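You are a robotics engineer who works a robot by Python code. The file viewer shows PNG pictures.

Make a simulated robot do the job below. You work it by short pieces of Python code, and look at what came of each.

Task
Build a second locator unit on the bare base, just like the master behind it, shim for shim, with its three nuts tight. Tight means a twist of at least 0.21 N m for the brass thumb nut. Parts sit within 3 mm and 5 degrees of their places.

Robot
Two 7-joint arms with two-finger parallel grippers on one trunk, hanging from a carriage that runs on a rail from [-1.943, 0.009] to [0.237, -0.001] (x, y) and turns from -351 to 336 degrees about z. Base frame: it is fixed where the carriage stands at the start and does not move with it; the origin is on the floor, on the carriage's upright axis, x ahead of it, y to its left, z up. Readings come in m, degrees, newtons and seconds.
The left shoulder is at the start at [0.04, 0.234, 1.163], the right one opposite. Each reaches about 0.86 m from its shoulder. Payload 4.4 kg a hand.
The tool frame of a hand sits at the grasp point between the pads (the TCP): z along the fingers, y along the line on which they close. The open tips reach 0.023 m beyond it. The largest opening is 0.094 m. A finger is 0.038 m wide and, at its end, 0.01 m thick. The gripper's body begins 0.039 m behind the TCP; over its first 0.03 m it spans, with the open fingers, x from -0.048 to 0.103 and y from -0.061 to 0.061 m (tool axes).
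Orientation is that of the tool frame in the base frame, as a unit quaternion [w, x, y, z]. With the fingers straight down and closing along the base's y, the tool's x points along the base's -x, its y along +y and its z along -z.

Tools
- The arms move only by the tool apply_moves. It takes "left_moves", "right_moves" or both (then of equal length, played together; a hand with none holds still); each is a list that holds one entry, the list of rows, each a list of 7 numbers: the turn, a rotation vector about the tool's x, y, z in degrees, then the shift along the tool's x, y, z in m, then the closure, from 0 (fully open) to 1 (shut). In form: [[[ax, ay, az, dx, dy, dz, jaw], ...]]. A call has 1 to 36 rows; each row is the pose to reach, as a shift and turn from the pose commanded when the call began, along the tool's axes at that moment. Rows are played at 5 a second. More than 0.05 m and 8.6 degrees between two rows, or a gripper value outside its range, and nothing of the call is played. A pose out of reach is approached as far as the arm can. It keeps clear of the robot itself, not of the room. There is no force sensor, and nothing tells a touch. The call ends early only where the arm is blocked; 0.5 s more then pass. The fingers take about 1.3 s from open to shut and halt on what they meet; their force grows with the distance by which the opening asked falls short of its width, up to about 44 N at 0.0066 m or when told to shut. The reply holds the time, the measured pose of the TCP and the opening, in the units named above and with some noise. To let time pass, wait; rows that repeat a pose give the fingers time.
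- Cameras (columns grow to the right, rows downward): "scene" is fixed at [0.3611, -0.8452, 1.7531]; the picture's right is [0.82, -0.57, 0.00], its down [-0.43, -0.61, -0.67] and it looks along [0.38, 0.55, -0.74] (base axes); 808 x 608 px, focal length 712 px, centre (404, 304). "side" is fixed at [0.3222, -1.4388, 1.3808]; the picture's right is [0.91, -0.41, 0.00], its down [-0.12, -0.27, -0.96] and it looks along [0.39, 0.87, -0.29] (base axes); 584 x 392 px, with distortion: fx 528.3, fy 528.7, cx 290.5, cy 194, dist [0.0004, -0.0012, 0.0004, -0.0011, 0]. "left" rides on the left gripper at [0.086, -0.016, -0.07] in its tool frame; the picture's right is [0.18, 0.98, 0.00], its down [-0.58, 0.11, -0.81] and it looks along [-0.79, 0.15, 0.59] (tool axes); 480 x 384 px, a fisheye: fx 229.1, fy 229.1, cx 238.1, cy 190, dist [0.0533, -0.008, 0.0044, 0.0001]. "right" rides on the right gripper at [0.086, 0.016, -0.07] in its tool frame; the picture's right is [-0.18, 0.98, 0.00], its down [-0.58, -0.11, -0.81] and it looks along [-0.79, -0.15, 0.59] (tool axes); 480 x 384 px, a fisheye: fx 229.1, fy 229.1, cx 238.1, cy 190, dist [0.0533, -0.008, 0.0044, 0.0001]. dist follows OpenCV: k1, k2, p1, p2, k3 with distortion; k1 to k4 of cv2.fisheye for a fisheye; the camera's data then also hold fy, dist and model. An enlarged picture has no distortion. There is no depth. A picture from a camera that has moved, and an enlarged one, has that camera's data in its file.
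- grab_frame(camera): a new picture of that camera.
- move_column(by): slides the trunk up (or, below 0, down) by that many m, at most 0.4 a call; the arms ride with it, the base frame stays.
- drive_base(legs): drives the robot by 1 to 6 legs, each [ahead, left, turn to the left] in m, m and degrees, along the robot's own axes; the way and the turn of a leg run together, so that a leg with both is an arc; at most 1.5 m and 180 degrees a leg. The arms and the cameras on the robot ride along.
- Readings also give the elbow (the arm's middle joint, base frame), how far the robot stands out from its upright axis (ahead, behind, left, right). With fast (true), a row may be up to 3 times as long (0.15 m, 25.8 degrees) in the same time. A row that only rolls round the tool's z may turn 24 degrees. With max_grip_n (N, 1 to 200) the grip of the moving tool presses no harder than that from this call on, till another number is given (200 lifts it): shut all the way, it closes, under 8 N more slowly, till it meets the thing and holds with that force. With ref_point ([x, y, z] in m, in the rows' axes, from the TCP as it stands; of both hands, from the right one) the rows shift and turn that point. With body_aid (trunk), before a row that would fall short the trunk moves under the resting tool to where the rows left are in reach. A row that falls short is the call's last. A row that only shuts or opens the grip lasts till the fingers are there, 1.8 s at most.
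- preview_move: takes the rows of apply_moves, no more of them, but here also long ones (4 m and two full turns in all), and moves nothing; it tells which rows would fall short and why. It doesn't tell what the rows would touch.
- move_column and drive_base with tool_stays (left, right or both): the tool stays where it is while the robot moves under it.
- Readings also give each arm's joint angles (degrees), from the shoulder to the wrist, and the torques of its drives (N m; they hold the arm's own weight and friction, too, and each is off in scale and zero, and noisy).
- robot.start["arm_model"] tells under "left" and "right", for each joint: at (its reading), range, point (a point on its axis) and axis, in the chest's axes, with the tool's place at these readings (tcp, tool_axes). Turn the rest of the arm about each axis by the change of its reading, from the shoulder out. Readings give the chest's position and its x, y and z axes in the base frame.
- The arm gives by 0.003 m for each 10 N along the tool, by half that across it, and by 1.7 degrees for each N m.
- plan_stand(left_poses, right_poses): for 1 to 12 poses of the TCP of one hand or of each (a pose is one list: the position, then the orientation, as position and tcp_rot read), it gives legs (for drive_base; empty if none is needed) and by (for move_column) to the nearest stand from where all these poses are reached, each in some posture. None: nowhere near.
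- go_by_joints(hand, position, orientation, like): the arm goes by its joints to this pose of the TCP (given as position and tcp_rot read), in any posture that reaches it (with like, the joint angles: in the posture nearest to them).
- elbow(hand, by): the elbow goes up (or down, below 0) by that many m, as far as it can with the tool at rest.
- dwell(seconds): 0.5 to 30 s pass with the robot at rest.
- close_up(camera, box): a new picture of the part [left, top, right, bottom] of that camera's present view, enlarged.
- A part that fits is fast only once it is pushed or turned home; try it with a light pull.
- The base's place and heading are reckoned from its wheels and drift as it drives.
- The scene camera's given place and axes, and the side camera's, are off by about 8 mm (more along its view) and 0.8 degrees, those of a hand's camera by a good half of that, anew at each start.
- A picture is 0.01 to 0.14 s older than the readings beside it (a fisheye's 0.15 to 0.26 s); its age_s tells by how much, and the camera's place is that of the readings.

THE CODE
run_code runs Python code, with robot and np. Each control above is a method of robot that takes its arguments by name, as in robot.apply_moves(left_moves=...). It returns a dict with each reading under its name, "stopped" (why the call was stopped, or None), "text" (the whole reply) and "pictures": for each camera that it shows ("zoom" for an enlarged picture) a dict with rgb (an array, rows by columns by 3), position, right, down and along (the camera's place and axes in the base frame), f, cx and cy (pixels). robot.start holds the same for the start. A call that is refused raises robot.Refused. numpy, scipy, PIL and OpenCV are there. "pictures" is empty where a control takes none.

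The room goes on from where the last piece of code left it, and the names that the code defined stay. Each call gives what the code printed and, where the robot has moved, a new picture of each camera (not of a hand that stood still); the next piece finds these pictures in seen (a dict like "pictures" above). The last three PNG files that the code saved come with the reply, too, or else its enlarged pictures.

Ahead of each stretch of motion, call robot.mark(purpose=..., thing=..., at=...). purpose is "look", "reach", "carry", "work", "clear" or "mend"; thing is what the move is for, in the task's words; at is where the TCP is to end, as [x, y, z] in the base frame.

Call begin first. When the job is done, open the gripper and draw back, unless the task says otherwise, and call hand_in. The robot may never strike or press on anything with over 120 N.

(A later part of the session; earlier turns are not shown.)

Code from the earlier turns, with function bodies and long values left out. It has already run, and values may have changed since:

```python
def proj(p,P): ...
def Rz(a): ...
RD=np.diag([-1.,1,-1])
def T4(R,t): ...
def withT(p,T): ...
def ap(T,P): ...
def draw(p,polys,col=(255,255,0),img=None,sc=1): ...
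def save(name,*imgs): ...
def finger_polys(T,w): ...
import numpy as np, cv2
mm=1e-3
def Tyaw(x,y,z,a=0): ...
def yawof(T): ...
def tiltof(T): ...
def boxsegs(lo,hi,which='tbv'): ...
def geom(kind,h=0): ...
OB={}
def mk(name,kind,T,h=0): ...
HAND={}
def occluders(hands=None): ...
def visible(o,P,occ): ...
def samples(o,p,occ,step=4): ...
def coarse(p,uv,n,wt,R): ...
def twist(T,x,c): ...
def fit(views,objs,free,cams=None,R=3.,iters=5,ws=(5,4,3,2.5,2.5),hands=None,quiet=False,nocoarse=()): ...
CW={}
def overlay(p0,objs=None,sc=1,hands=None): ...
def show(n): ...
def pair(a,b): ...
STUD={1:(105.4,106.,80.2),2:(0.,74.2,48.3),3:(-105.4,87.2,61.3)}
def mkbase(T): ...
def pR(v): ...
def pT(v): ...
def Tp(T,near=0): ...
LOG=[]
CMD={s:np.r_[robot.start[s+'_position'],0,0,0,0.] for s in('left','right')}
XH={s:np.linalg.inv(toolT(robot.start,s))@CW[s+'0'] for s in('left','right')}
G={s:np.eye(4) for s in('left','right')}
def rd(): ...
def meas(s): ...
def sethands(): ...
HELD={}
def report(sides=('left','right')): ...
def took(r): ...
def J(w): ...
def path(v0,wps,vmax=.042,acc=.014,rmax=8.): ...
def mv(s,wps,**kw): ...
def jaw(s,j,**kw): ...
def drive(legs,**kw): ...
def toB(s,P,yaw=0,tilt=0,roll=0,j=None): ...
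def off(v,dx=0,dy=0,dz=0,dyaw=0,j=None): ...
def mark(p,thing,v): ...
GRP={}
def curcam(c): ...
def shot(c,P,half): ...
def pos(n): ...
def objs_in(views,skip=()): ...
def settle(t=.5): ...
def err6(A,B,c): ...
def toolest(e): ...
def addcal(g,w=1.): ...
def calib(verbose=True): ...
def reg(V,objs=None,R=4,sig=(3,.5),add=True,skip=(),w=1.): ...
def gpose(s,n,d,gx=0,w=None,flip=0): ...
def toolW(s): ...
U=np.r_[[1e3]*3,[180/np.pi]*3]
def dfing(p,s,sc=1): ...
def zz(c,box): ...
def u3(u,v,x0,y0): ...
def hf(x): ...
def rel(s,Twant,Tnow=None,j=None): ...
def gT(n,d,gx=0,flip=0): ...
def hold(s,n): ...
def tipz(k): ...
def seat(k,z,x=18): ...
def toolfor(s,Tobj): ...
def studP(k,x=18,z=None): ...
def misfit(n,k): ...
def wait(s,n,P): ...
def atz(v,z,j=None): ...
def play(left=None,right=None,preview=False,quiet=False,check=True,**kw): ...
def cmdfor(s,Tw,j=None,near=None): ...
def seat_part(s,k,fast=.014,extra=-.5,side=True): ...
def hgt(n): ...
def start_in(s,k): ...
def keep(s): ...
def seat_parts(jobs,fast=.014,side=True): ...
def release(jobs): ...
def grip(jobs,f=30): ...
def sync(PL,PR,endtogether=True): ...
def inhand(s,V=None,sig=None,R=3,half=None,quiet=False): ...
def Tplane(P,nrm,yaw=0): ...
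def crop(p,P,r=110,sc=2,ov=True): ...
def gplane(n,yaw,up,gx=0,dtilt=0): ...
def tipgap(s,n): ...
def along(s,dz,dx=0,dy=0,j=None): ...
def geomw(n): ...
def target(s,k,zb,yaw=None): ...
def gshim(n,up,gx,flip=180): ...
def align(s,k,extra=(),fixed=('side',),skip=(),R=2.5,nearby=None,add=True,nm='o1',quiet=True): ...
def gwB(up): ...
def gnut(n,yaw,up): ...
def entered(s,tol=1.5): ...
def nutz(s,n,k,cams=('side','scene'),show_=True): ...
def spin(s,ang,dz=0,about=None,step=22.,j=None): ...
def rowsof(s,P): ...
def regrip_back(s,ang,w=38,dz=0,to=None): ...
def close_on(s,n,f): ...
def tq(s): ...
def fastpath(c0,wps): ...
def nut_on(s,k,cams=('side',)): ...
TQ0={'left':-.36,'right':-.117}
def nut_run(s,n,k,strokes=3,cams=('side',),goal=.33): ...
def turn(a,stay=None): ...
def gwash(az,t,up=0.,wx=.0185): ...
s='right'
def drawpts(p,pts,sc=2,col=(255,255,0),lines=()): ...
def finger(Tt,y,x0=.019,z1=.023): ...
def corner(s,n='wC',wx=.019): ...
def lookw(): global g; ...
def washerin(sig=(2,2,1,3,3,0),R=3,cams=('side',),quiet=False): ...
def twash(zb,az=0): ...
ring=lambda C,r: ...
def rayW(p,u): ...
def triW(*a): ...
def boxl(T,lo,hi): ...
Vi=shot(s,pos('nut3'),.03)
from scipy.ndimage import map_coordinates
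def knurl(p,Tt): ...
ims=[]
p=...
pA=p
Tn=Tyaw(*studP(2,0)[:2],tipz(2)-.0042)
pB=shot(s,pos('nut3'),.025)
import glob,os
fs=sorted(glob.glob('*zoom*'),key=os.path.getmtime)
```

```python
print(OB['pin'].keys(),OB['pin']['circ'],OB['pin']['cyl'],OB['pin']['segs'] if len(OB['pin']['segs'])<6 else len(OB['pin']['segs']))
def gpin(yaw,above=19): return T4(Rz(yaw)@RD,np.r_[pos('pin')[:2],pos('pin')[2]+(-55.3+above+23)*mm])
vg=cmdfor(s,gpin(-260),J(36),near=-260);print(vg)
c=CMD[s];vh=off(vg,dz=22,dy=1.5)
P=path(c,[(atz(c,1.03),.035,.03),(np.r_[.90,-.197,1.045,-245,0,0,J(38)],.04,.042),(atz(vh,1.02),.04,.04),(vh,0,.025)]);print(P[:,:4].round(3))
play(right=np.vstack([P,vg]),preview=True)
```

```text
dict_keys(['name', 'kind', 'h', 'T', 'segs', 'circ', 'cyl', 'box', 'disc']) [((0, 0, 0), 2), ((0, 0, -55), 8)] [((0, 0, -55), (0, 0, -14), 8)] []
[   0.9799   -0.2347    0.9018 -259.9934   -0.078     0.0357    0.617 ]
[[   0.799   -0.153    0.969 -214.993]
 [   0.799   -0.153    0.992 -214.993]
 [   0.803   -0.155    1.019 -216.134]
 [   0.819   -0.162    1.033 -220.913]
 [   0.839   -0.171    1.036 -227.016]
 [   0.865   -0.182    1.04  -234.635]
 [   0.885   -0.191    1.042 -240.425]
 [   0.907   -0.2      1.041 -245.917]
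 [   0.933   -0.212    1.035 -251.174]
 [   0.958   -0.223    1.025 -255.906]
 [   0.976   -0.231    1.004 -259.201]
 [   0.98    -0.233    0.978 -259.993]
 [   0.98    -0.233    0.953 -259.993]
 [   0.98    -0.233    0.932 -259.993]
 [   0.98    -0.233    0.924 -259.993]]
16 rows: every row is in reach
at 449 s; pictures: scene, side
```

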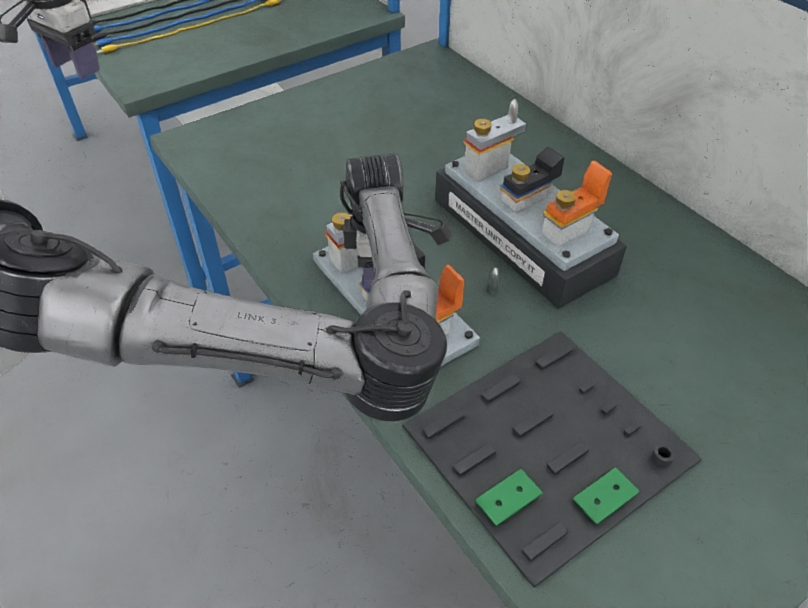

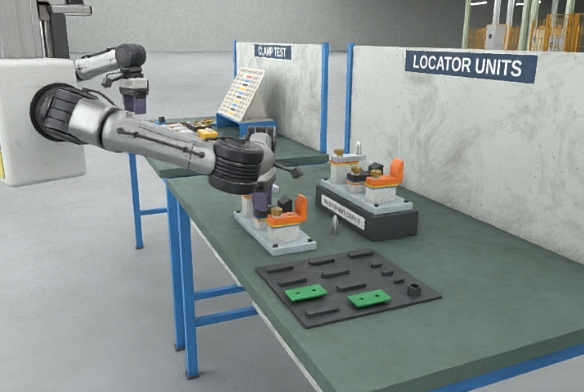

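```python
mark('reach','pin',vg)
play(right=P);settle();g=curcam(s)
V=[shot(s,pos('pin')-[0,0,.03],.035),shot(s,studP(3,x=55,z=60),.06),shot(s,pos('g1'),.08)]
F=[shot('side',pos('pin')-[0,0,.025],.02),shot('scene',pos('pin')-[0,0,.025],.02)]
save('p1',*[overlay(p) for p in V[:2]],V[0]['rgb']);save('p2',*[crop(p,pos('pin')-[0,0,.025],110,3) for p in F])
```

```text
right t=452.3 at [ 0.9793 -0.2328  0.9238] ang [-260.2   -0.2    0.3] err [-0.6   0.38 -0.05 -0.19 -0.14  0.23] w=36.3 q=[  66   48  -67   59 -106   86  109] el=[ 0.68 -0.36  1.12]
at 453 s; pictures: scene, right, side, p1.png, p2.png
```

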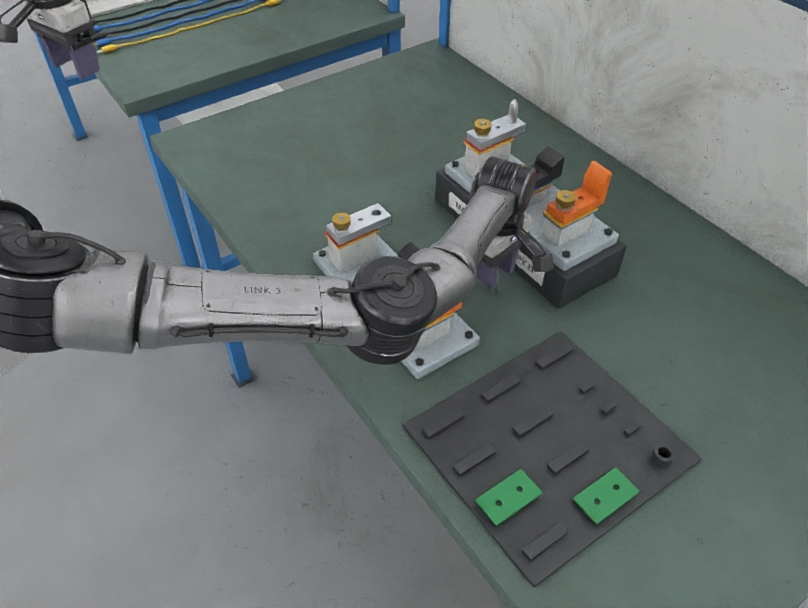

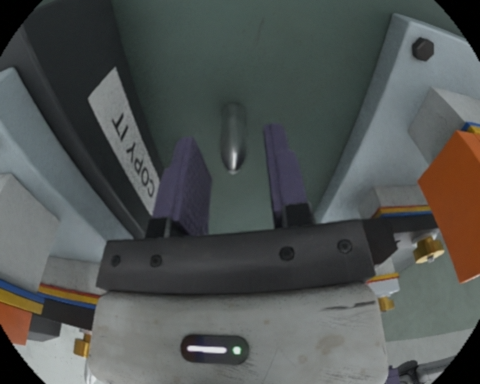

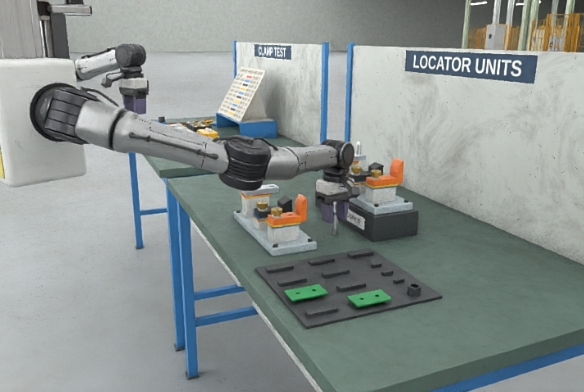

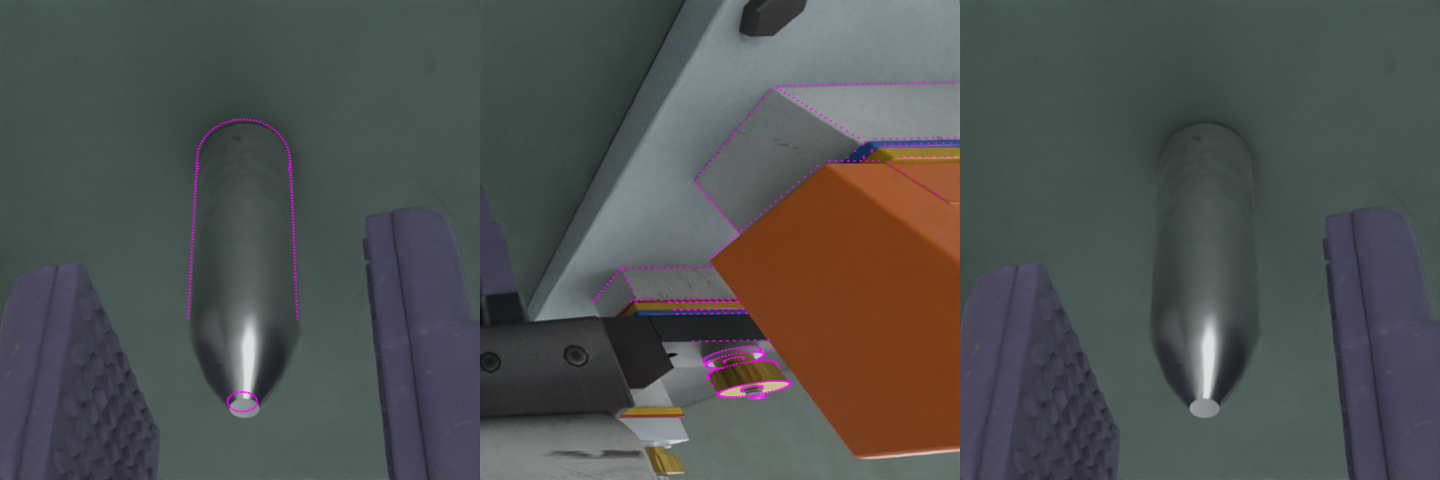

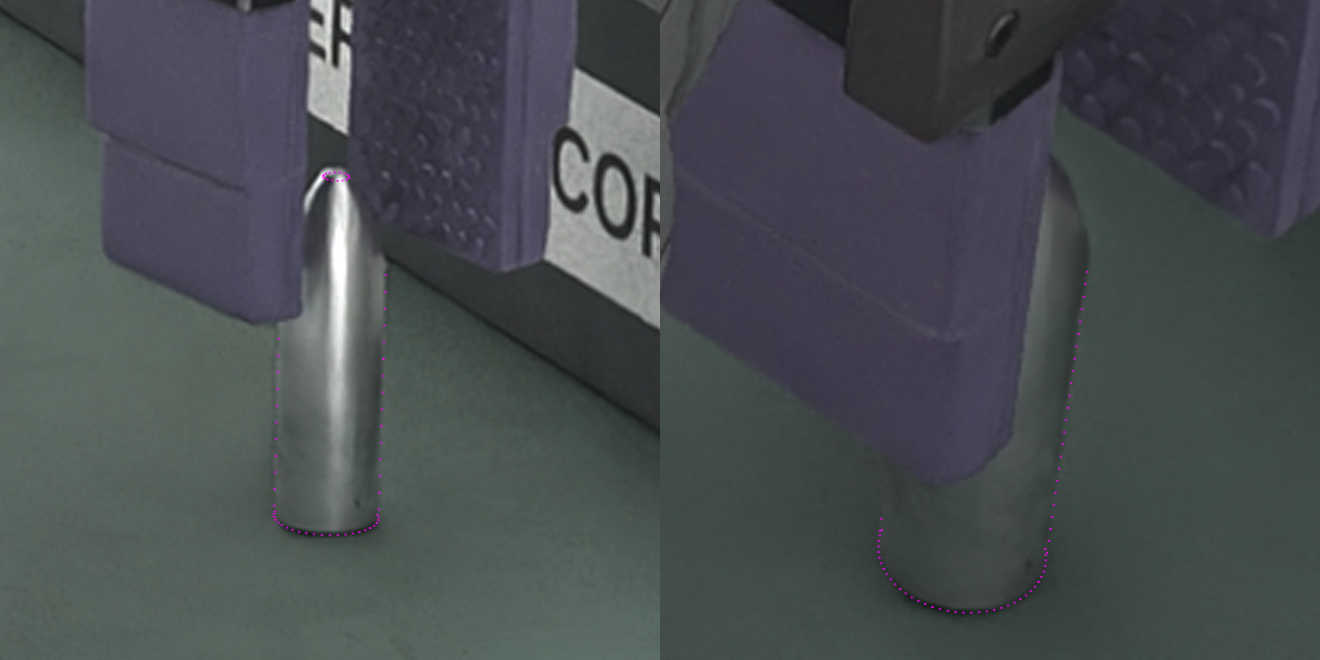

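```python
fit(V[1:],[m for m in OB if m!='pin'],{},{g:([2,2,2,.12,.12,.12],HAND[s][0][:3,3])},R=2.5)
OB['pin']['T'][2,3]+=.0007
fit(V+F,list(OB),{'pin':(1,1,1,0,0,0)},{g:([1,1,1,.12,.12,.12],HAND[s][0][:3,3])},R=1.2)
print('camera against reading',(err6(CW[g],G[s]@toolest(GRP[g])@XH[s],HAND[s][0][:3,3])*U).round(2));addcal(g)
show('pin');tipgap(s,'pin')
save('p1',overlay(V[0],sc=2)[150:900,250:750],*[crop(p,pos('pin')-[0,0,.028],90,4) for p in F])
```

```text
right/mid n88 73%; right/short n33 69%; right/orange n42 42%; right/y3 n26 100%; right/r1 n32 100%; right/bl2 n27 62%; right/nut3 n117 83%; right/wC n86 52%; right/mid n63 61%; right/orange n34 52%; right/y1 n32 81%; right/bl2 n37 67%; right/wC n58 51%
   right@256 d [ 0.36 -0.7  -0.27  0.08  0.12 -0.01] sd [0.18 0.13 0.26 0.05 0.08 0.05]
  right/pin n185 55%; right/mid n88 73%; right/short n33 66%; right/orange n42 42%; right/r1 n31 96%; right/bl2 n27 59%; right/nut3 n117 83%; right/wC n86 53%; right/mid n63 63%; right/orange n34 41%; right/y1 n32 78%; right/bl2 n37 67%; right/pin n52 67%; right/wC n58 53%; side/mid n28 96%; side/orange n75 80%; side/y1 n31 96%; side/bl2 n33 78%; side/pin n65 70%; scene/orange n132 8%; scene/y1 n65 86%; scene/bl2 n65 50%; scene/pin n65 78%
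   pin d [-0.08 -0.04 -0.08  0.    0.    0.  ] sd [0.09 0.12 0.11 0.   0.   0.  ]
   right@256 d [-0.13  0.16  0.15  0.06 -0.09  0.03] sd [0.1  0.11 0.12 0.04 0.05 0.04]
camera against reading [-0.49 -0.4  -0.65  0.15  0.11  0.01]
  pin at [ 983.12 -235.44  912.42] yaw 0.00 lean [0. 0.]
  pin from the tips (ahead,left,up) [-1.3  -0.22 14.79] lean [-0.    0.24]
at 453 s; pictures: p1.png
```

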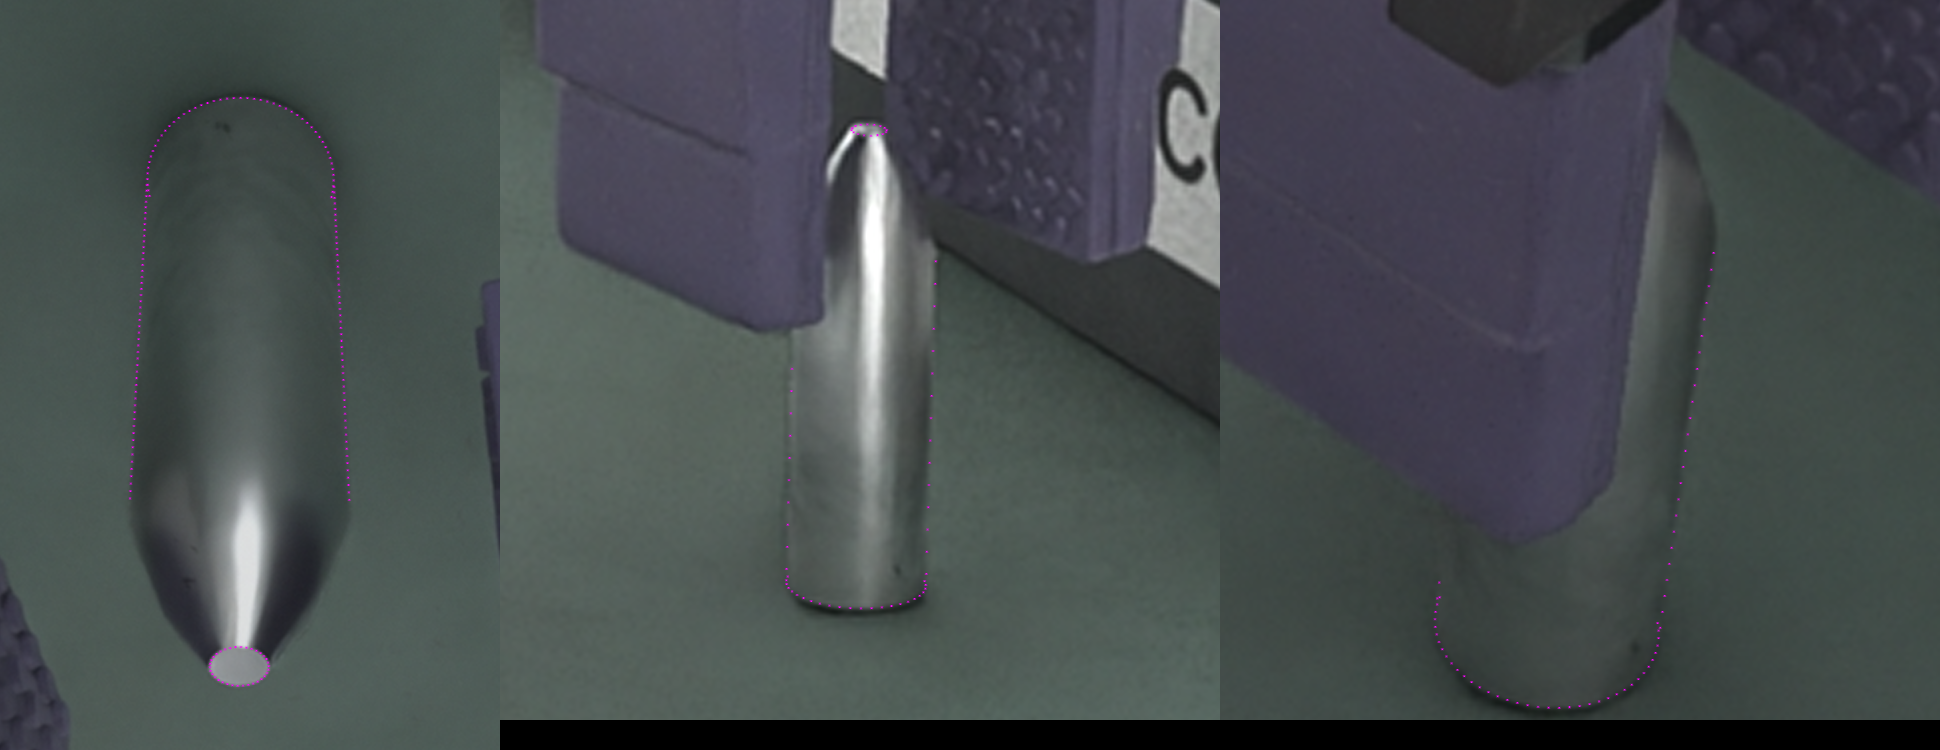

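```python
vg=rel(s,T4(Rz(-260)@RD,pos('pin')+[0,0,(23-37)*mm]),j=J(26));print(vg-CMD[s])
mark('reach','pin',vg)
mv(s,[(off(vg,dz=8),.004,.011),(vg,0,.006)]);tipgap(s,'pin')
play(right=[off(CMD[s],j=1)],max_grip_n=30);hold(s,'pin');settle()
def pinin(sig=(1,1,1,2,2,0),R=2,cams=('side',),quiet=False):
    n='pin';g=curcam(s);OB[n]['T']=toolW(s)@HELD[s][1];HAND[s]=(toolW(s),HAND[s][1]);mid=ap(OB[n]['T'],[0,0,-.03])
    V=[shot(s,mid,.04)];F=[shot(c,mid,.02) for c in cams];fit(V,[n],{n:sig},R=R,quiet=quiet);HELD[s]=(n,np.linalg.inv(toolW(s))@OB[n]['T'])
    T=tipgap(s,n);print('  foot from the tips',((ap(T,[0,0,-.056])+[0,0,.023])*1000).round(2),'w',rd()['right_gripper_width'])
    save('p1',overlay(V[0]),V[0]['rgb'],*[crop(p,mid,90,3) for p in F]);return V,F
pinin(sig=(1,1,.2,1,1,0));
```

```text
[ 0.0004 -0.0013 -0.0222  0.1689  0.0021 -0.2409  0.1064]
 right t=454.0 at [ 0.9803 -0.2355  0.9018] ang [-260.2   -0.2    0.3] err [ 0.01 -1.04  0.17 -0.36 -0.15  0.47] w=26.3 q=[  65   47  -67   57 -106   84  108] el=[ 0.68 -0.36  1.11]
  pin from the tips (ahead,left,up) [ 0.82  0.4  36.97] lean [-0.14  0.23]
 right t=455.3 at [ 0.9804 -0.2355  0.9017] ang [-260.2   -0.2    0.3] err [ 0.11 -1.04  0.07 -0.36 -0.15  0.47] w=15.1 q=[  65   47  -67   57 -106   84  108] el=[ 0.68 -0.36  1.11]
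  right/pin n73 69%
   pin d [ 0.43 -0.72 -0.07  0.3  -0.05  0.  ] sd [0.06 0.3  0.18 0.22 0.2  0.  ]
  pin from the tips (ahead,left,up) [ 0.05  0.19 37.  ] lean [-0.43  0.33]
  foot from the tips [  0.47  -0.13 -19.  ] w 0.015
at 456 s; pictures: scene, right, side, p1.png
```

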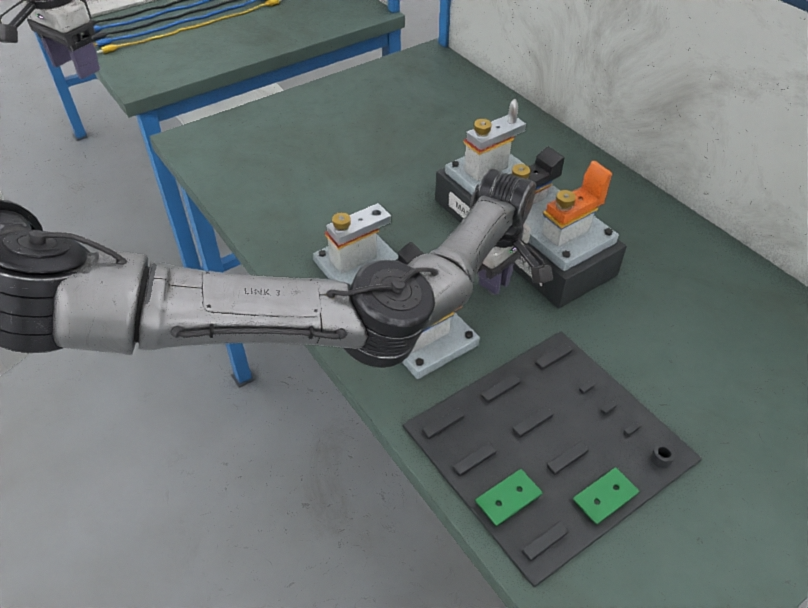

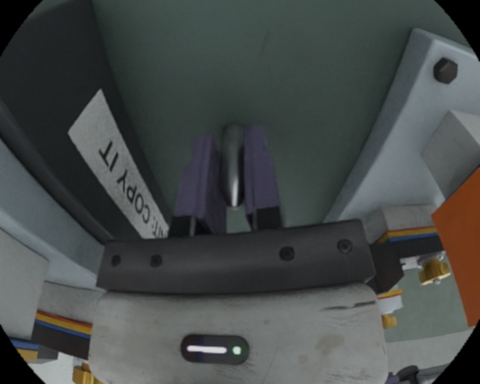

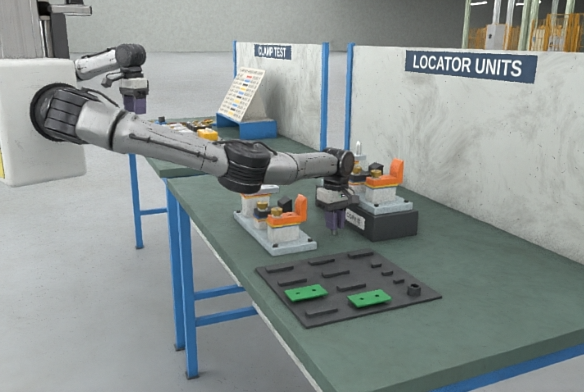

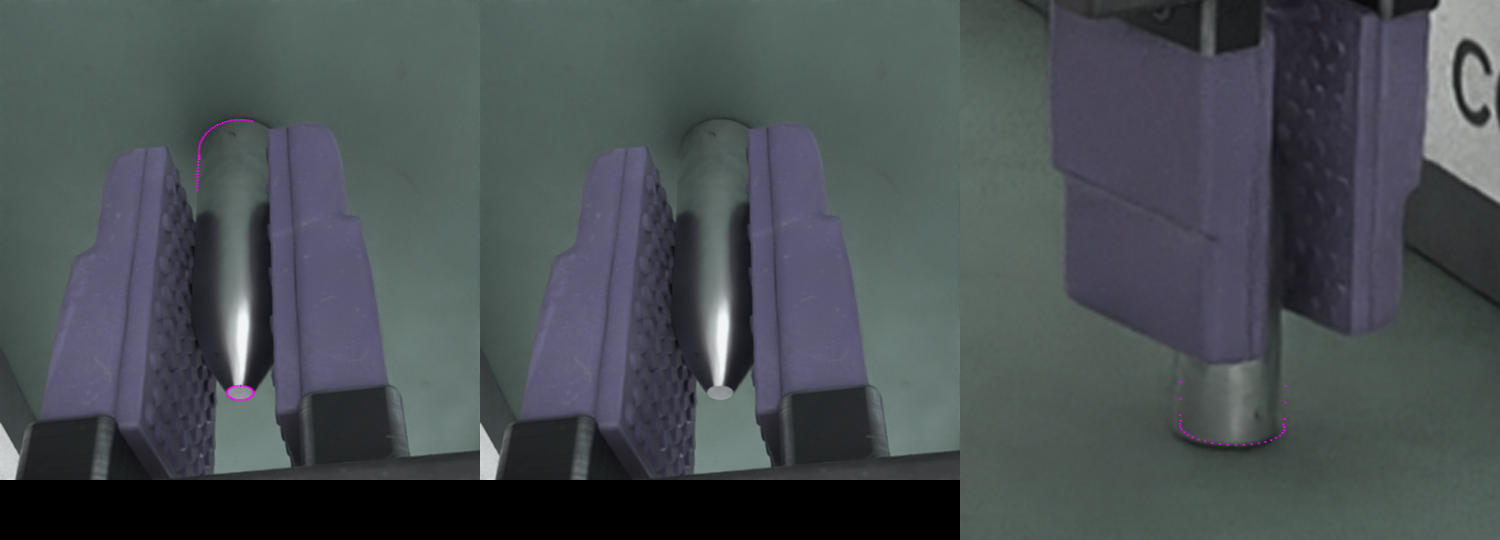

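```python
print(OB['silver']['circ'],OB['silver']['box']);show('silver')
def bore(): return ap(OB['silver']['T'],[.05,0,0])
def tpin(zf,yaw=-260):
    R=Rz(yaw)@RD;foot=ap(HELD[s][1],[0,0,-.056]);return T4(R,bore()+[0,0,zf*mm]-R@foot)
vh=cmdfor(s,tpin(5),near=-260);print(vh);c=CMD[s]
mark('carry','pin',off(vh,dz=-18))
mv(s,[(off(atz(c,1.0),dx=-8,dy=10),.06,.036),(np.r_[.895,-.09,1.04,vh[3:]],.03,.04),(atz(vh,1.03),.012,.02),(vh,0,.008)]);settle()
g=curcam(s);pinin(sig=(.5,.5,.2,.5,.5,0),cams=('side','scene'))
V=[shot(s,bore()+[0,0,.003],.025),shot(s,studP(1,x=0,z=100),.05),shot(s,studP(2,x=20,z=60),.06)]
save('p2',*[overlay(p) for p in V],V[0]['rgb'])
```

```text
[((-18, 0, 0), 4.4), ((18, 0, 0), 4.4), ((50, 0, 0), 8.4)] [((-36, -20, -16), (66, 20, 0))]
  silver at [820.17 -48.33 958.94] yaw -1.33 lean [0. 0.]
[   0.8668   -0.0491    1.0091 -259.9934   -0.078     0.0357    1.    ]
 right t=459.0 at [ 0.8667 -0.0493  1.0089] ang [-260.2   -0.2    0.3] err [-0.13 -0.19 -0.16 -0.19 -0.14  0.23] w=15.0 q=[  72   42  -68   90 -104   99  144] el=[ 0.7  -0.32  1.13]
  right/pin n75 81%
   pin d [-0.02  0.04  0.01 -0.19  0.26  0.  ] sd [0.08 0.26 0.16 0.19 0.12 0.  ]
  pin from the tips (ahead,left,up) [ 0.09  0.2  37.01] lean [-0.29  0.04]
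  foot from the tips [  0.37   0.15 -18.99] w 0.015
at 460 s; pictures: scene, right, side, p2.png
```

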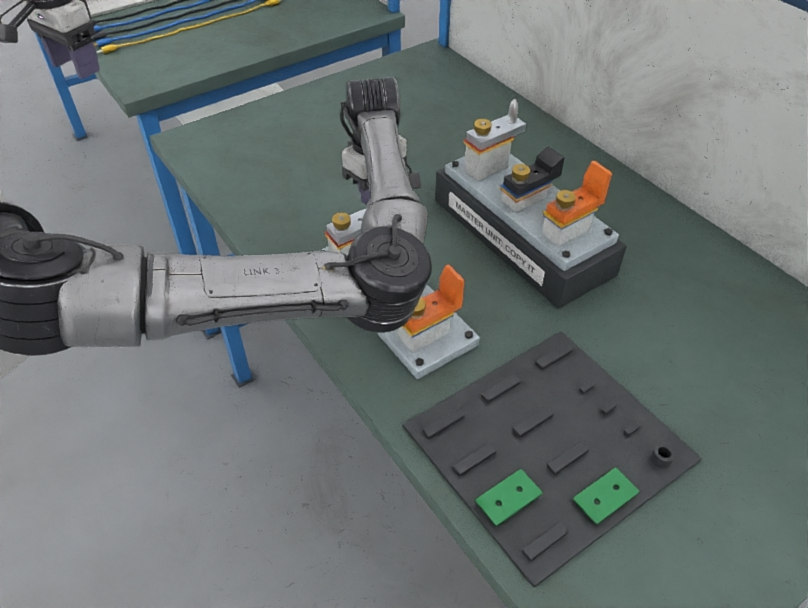

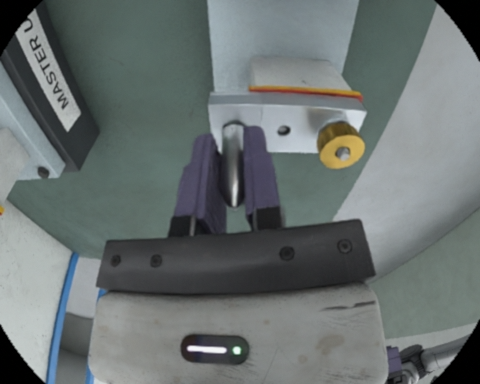

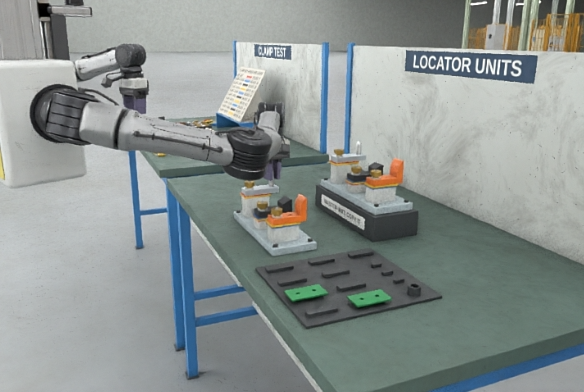

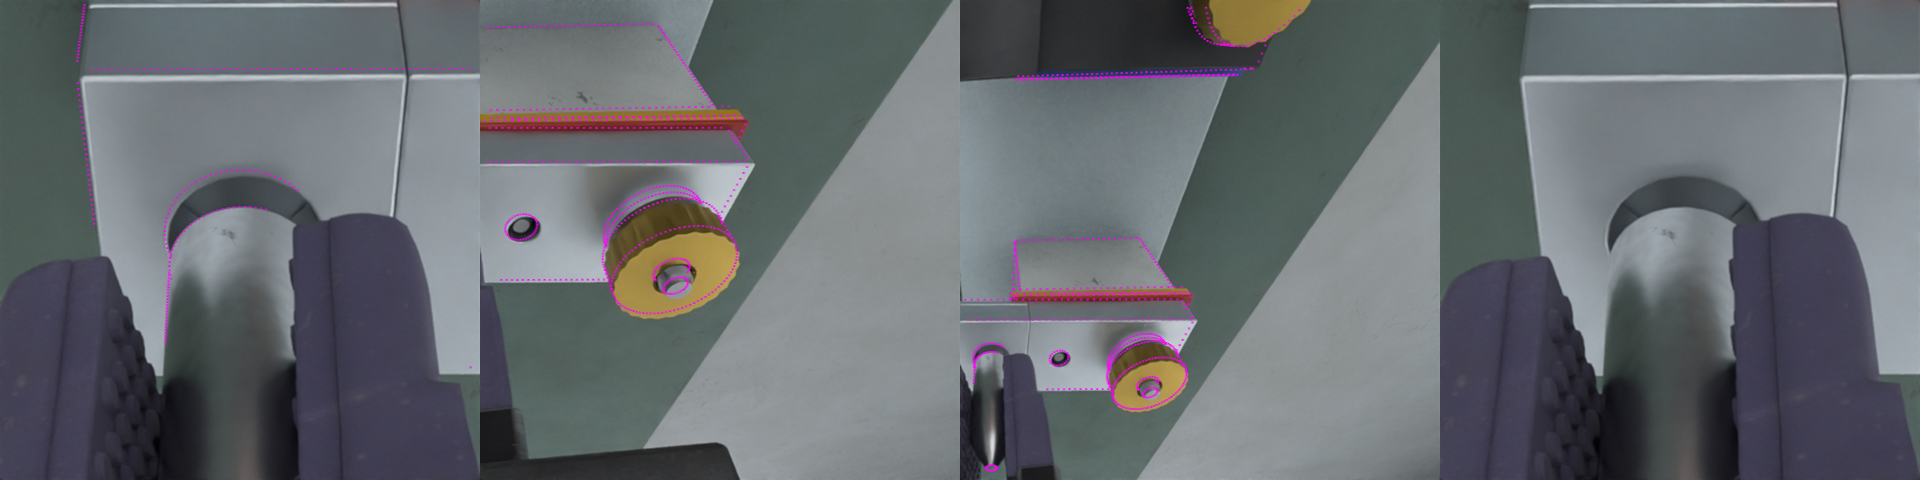

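```python
def pinalign(quiet=True):
    g=curcam(s);CW[g]=G[s]@toolest(GRP[g])@XH[s]
    V=[shot(s,bore()+[0,0,.003],.025),shot(s,studP(1,x=0,z=100),.05),shot(s,studP(2,x=20,z=60),.06)]
    st=[m for m in OB if m!='pin']
    cam={g:([2,2,2,.12,.12,.12],HAND[s][0][:3,3])}
    fit(V,st,{'silver':(.3,.3,.3,0,0,.4),'nut1':(.3,.3,.3,0,0,0)},cam,R=2.5,quiet=quiet)
    Vi,F=pinin(sig=(.5,.5,.2,.5,.5,0),R=1.2,cams=('side',),quiet=quiet)
    o1=(ap(OB['pin']['T'],[0,0,-.056])-bore())*1000;print('foot - bore (hand cam)',o1.round(2),'lean',tiltof(OB['pin']['T']).round(2))
    fit(V+Vi+F,st+['pin'],{'silver':(.3,.3,.3,0,0,.4),'pin':(.5,.5,.3,.4,.4,0)},cam,R=0,quiet=quiet,iters=4,ws=(4,3,2.5,2.5))
    o=(ap(OB['pin']['T'],[0,0,-.056])-bore())*1000;print('foot - bore (both)',o.round(2),'lean',tiltof(OB['pin']['T']).round(2));show('silver')
    HELD[s]=('pin',np.linalg.inv(toolW(s))@OB['pin']['T'])
    save('p1',overlay(V[0]),crop(F[0],bore(),80,4),crop(F[0],bore(),80,4,False));return o
o=pinalign(False)
```

```text
right/silver n152 95%; right/tall n63 47%; right/silver n118 98%; right/y2 n73 97%; right/nut1 n177 76%; right/base n34 97%; right/r2 n81 46%; right/wB n86 58%; right/tall n69 42%; right/silver n106 94%; right/black n54 18%; right/y2 n49 100%; right/y3 n45 53%; right/bl1 n93 55%; right/nut1 n149 81%; right/nut3 n50 70%; right/r2 n56 50%; right/wB n61 49%
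   silver d [-0.23 -0.47 -0.17  0.    0.    0.04] sd [0.06 0.08 0.12 0.   0.   0.08]
   nut1 d [ 0.13  0.41 -0.18  0.    0.    0.  ] sd [0.11 0.14 0.15 0.   0.   0.  ]
   right@261 d [-0.25  0.5  -1.93  0.04  0.04 -0.02] sd [0.08 0.1  0.1  0.06 0.07 0.05]
  right/pin n75 77%
   pin d [-0.02  0.06  0.01 -0.08 -0.01  0.  ] sd [0.08 0.26 0.16 0.19 0.12 0.  ]
  pin from the tips (ahead,left,up) [ 0.16  0.2  37.02] lean [-0.21  0.04]
  foot from the tips [  0.36   0.17 -18.98] w 0.015
foot - bore (hand cam) [ 0.22 -0.02  3.56] lean [ 0.2  -0.11]
  right/silver n145 97%; right/pin n54 92%; right/tall n63 47%; right/silver n157 71%; right/y2 n73 97%; right/nut1 n177 76%; right/base n34 97%; right/r2 n81 44%; right/wB n86 58%; right/tall n69 40%; right/silver n131 83%; right/black n54 20%; right/y2 n49 100%; right/y3 n45 48%; right/bl1 n93 54%; right/nut1 n148 83%; right/nut3 n50 70%; right/r2 n56 48%; right/wB n61 49%; right/pin n40 80%; right/silver n184 99%; right/pin n74 77%; side/tall n34 73%; side/silver n208 79%; side/black n43 55%; side/y2 n71 100%; side/nut1 n135 84%; side/nut2 n30 96%; side/nut3 n142 77%; side/base n56 66%; side/r2 n87 50%; side/wB n101 61%; side/pin n32 84%
   silver d [ 0.04 -0.11  0.31  0.    0.   -0.08] sd [0.04 0.06 0.06 0.   0.   0.07]
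   pin d [ 0.03  0.14 -0.03 -0.03 -0.02  0.  ] sd [0.1  0.25 0.15 0.17 0.11 0.  ]
   right@261 d [ 0.03 -0.04  0.1   0.02 -0.01  0.01] sd [0.06 0.09 0.08 0.05 0.06 0.04]
foot - bore (both) [0.22 0.27 3.22] lean [ 0.18 -0.07]
  silver at [819.99 -48.91 959.08] yaw -1.37 lean [0. 0.]
at 460 s; pictures: p1.png
```

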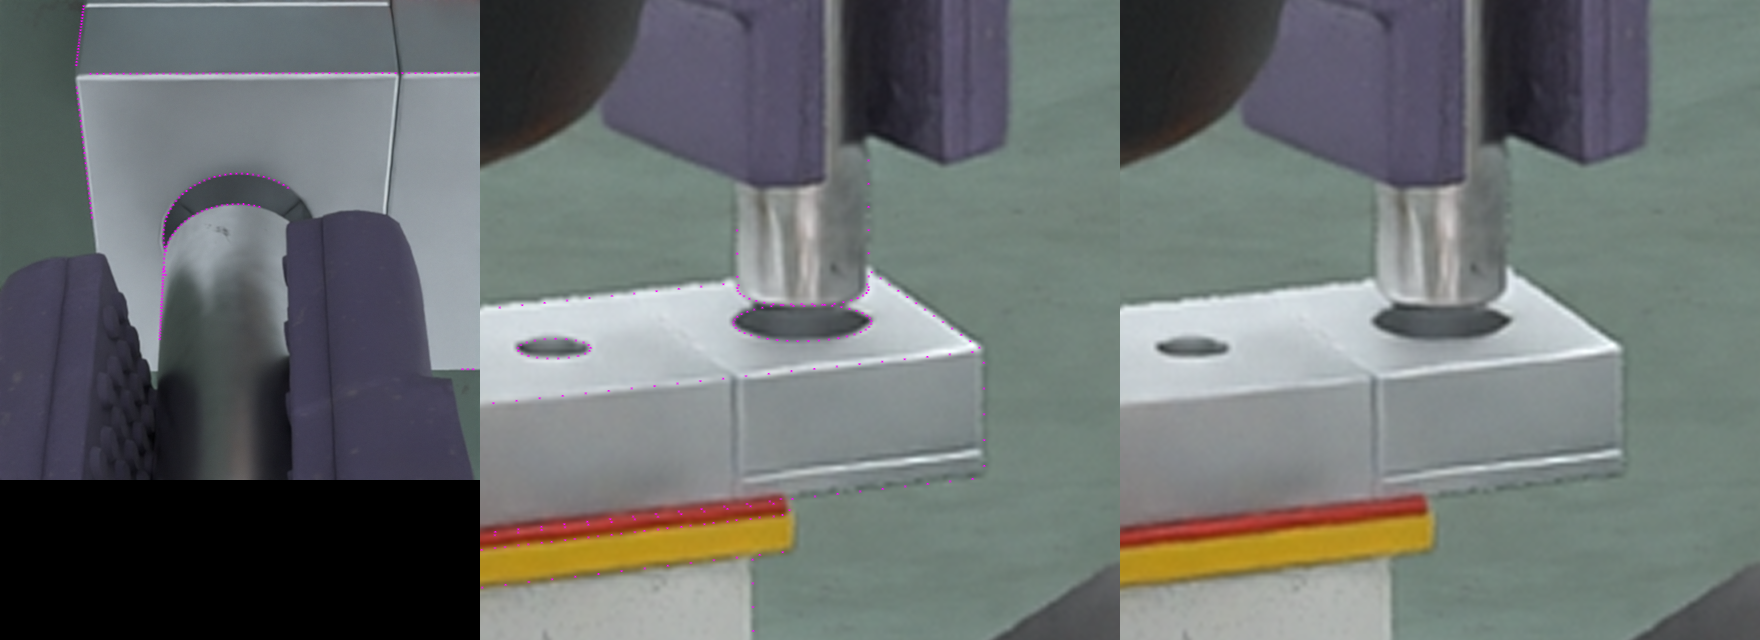

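```python
v0=off(CMD[s],dx=-o[0],dy=-o[1]*.6,dz=-o[2]);H0=HELD[s][1].copy();z_a=meas(s)[2]-CMD[s][2];print(rd()['right_joint torques'])
mark('carry','pin',off(v0,dz=-13))
mv(s,[(off(v0,dz=-6),0,.0028)])
ez=meas(s)[2]-CMD[s][2]-z_a;print('lag %.2f'%(ez*1000),rd()['right_joint torques'])
pinin(sig=(1,1,1,1,1,0),R=1.5);e=err6(HELD[s][1],H0,H0[:3,3])*U;print(e.round(2))
if ez<.002 and abs(e[2])<1:
    mark('work','pin',off(v0,dz=-13))
    mv(s,[(off(v0,dz=-11),0,.004),(off(v0,dz=-16),0,.002)]);settle()
    ez=meas(s)[2]-CMD[s][2]-z_a;print('lag %.2f'%(ez*1000),rd()['right_joint torques'])
    pinin(sig=(1,1,1,1,1,0),R=1.5);print((err6(HELD[s][1],H0,H0[:3,3])*U).round(2))
```

```text
[21.45, 2.26, 9.31, 1.69, -0.01, -0.12, -0.11]
 right t=460.8 at [ 0.8665 -0.0501  0.9997] ang [-260.2   -0.2    0.3] err [-0.11 -0.83 -0.14 -0.19 -0.14  0.23] w=15.0 q=[  71   42  -69   90 -104   98  144] el=[ 0.7  -0.33  1.13]
lag -0.28 [20.88, 2.36, 8.8, 2.15, -0.12, -0.24, -0.09]
  right/pin n42 78%
   pin d [-0.    0.1  -0.05 -0.02  0.13  0.  ] sd [0.08 0.81 0.52 0.9  0.22 0.  ]
  pin from the tips (ahead,left,up) [ 0.44  0.17 36.85] lean [-0.16 -0.08]
  foot from the tips [  0.59   0.25 -19.15] w 0.015
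[-0.1  -0.01  0.05 -0.13 -0.01 -0.  ]
 right t=461.7 at [ 0.8672 -0.05    0.992 ] ang [-260.2   -0.2    0.3] err [ 0.59 -0.73  2.16 -0.19 -0.14  0.23] w=15.0 q=[  70   42  -69   90 -105   97  144] el=[ 0.7  -0.33  1.12]
lag 2.02 [19.55, 1.88, 8.04, 1.4, -0.12, -0.23, -0.09]
  right/pin n32 84%
   pin d [ 0.04 -0.01  0.01  0.   -0.13  0.  ] sd [0.08 0.82 0.52 0.9  0.37 0.  ]
  pin from the tips (ahead,left,up) [ 0.42  0.13 36.86] lean [-0.14  0.05]
  foot from the tips [  0.55   0.08 -19.14] w 0.015
[-0.08 -0.05  0.04  0.    0.02  0.  ]
at 462 s; pictures: scene, right, side, p1.png
```

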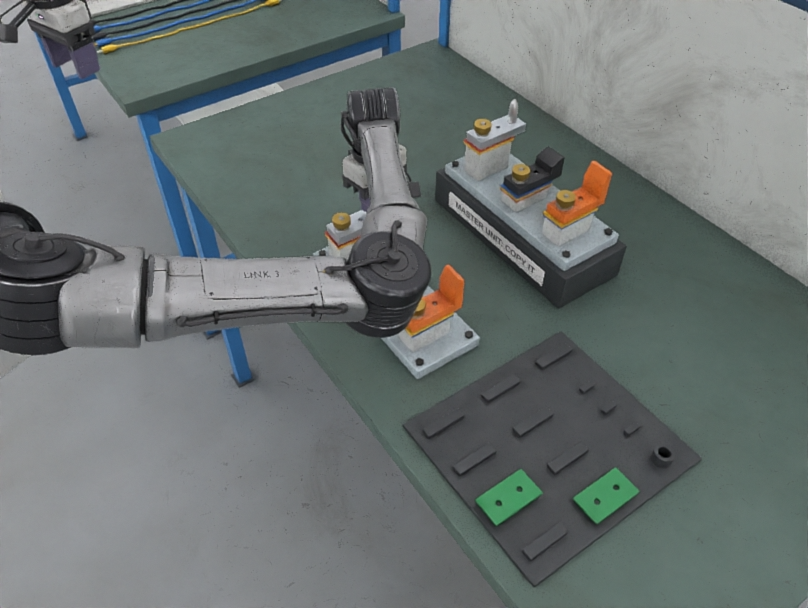

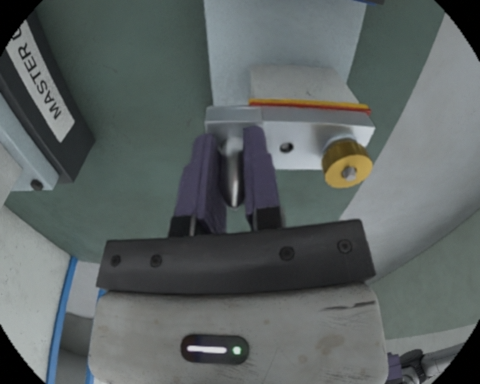

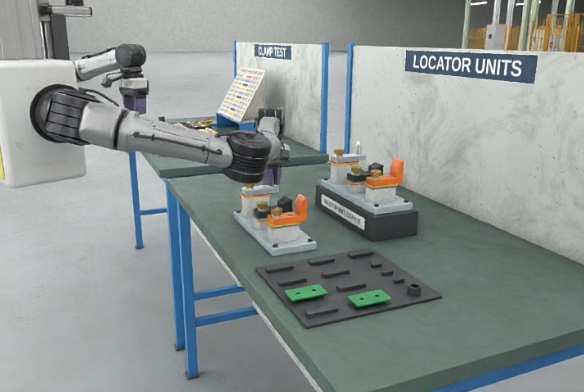

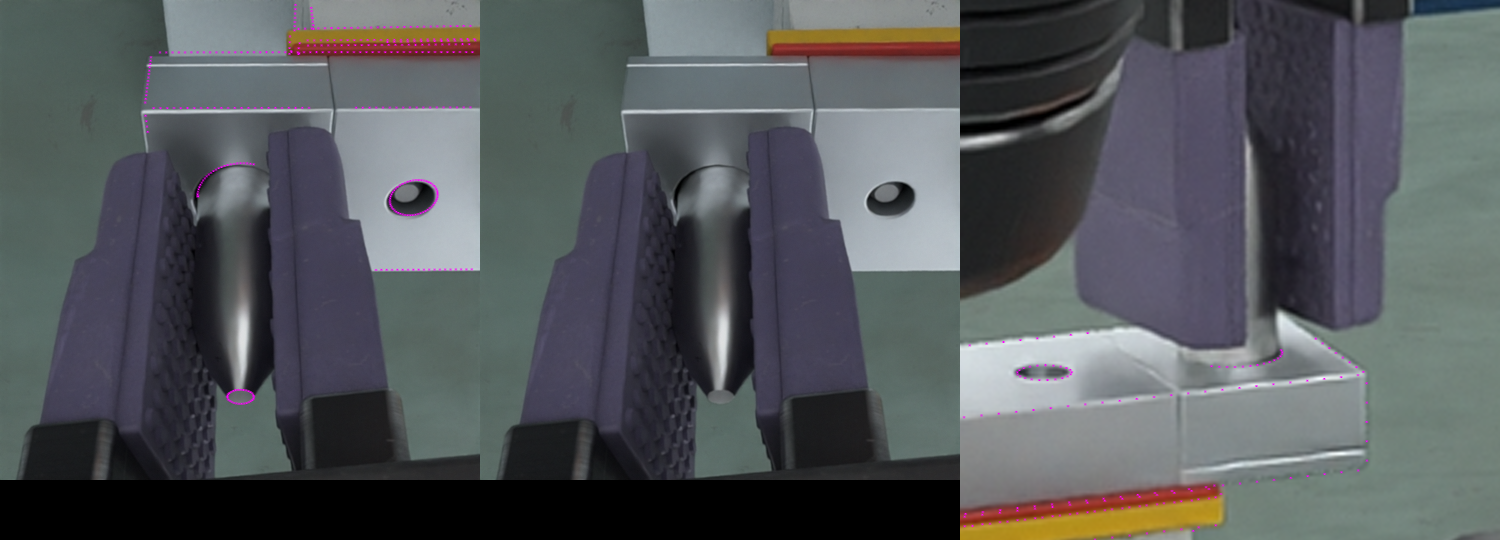

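```python
mark('clear','pin',np.array([.70,-.20,1.12]))
play(right=[off(CMD[s],j=J(40),dz=1.5)],quiet=True);HELD.pop(s);OB['pin']['T']=Tyaw(*bore()[:2],bore()[2]+.0424);settle()
g=curcam(s)
V=[shot(s,pos('pin')-[0,0,.025],.035),shot(s,pos('nut1')-[0,0,.008],.025),shot(s,studP(1,x=20,z=90),.06)]
F=[shot('side',pos('nut1'),.02),shot('side',pos('nut3'),.02)]
fit(V+F,list(OB),{'silver':(.3,.3,.3,0,0,.4),'nut1':(.4,.4,1,0,0,0),'wB':(.4,.4,.5,0,0,0),'pin':(.5,.5,1,1,1,0),'nut2':(.4,.4,1,0,0,0),'nut3':(.4,.4,1,0,0,0),'black':(.3,.3,.3,0,0,.3),'orange':(.3,.3,.3,0,0,.3)},{g:([2,2,2,.12,.12,.12],HAND[s][0][:3,3])},R=2.5)
for n,a,k in(('nut1','silver',1),('nut3','black',2),('nut2','orange',3)): print(n,'top over the arm %.2f'%((pos(n)-pos(a))[2]*1000),'below stud tip %.2f'%((tipz(k)-pos(n)[2])*1000))
print('pin',((pos('pin')-bore())*1000).round(2),tiltof(OB['pin']['T']))
save('p1',*[overlay(p) for p in V]);save('p2',*[p['rgb'] for p in F])
```

```text
right/silver n167 84%; right/pin n109 87%; right/silver n113 85%; right/nut1 n223 55%; right/base n75 94%; right/wB n91 57%; right/tall n107 58%; right/silver n160 58%; right/y2 n74 100%; right/nut1 n174 85%; right/pin n46 84%; right/base n31 100%; right/r2 n85 47%; right/wB n91 56%; side/tall n44 79%; side/silver n175 60%; side/black n79 63%; side/y2 n71 98%; side/nut1 n135 27%; side/nut2 n117 79%; side/nut3 n142 76%; side/pin n26 57%; side/base n56 51%; side/r2 n87 47%; side/wB n100 67%; side/wC n101 24%; side/tall n70 84%; side/mid n26 57%; side/short n40 72%; side/silver n175 62%; side/orange n125 66%; side/black n84 60%; side/y1 n99 96%; side/y2 n71 95%; side/y3 n54 92%; side/r1 n52 80%; side/bl1 n56 83%; side/bl2 n97 80%; side/nut1 n135 28%; side/nut2 n154 76%; side/nut3 n142 73%; side/pin n26 73%; side/base n58 55%; side/r2 n87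 50%; side/wA n110 79%; side/wB n100 70%; side/wC n101 19%
   silver d [ 0.16 -0.12 -0.01  0.    0.    0.2 ] sd [0.05 0.06 0.05 0.   0.   0.08]
   nut1 d [-0.16  0.4  -0.3   0.    0.    0.  ] sd [0.06 0.09 0.07 0.   0.   0.  ]
   wB d [ 0.11 -0.07  0.06  0.    0.    0.  ] sd [0.05 0.07 0.07 0.   0.   0.  ]
   pin d [-0.25  0.83  0.28  0.96 -0.37  0.  ] sd [0.07 0.28 0.17 0.57 0.12 0.  ]
   nut2 d [-0.08 -0.    0.06  0.    0.    0.  ] sd [0.16 0.37 0.14 0.   0.   0.  ]
   nut3 d [-0.11  0.01 -0.12  0.    0.    0.  ] sd [0.15 0.37 0.14 0.   0.   0.  ]
   black d [-0.44  0.07 -0.27  0.    0.    0.01] sd [0.17 0.27 0.12 0.   0.   0.25]
   orange d [-0.04  0.03  0.01  0.    0.    0.12] sd [0.16 0.27 0.12 0.   0.   0.26]
   right@266 d [-0.52 -0.06 -0.35 -0.04 -0.04  0.02] sd [0.05 0.1  0.08 0.05 0.06 0.08]
nut1 top over the arm 19.36 below stud tip 4.42
nut3 top over the arm 20.13 below stud tip 4.32
nut2 top over the arm 19.86 below stud tip 4.22
pin [-0.41  0.77 42.69] [-0.3681 -0.9633]
at 464 s; pictures: scene, right, side, p1.png, p2.png
```

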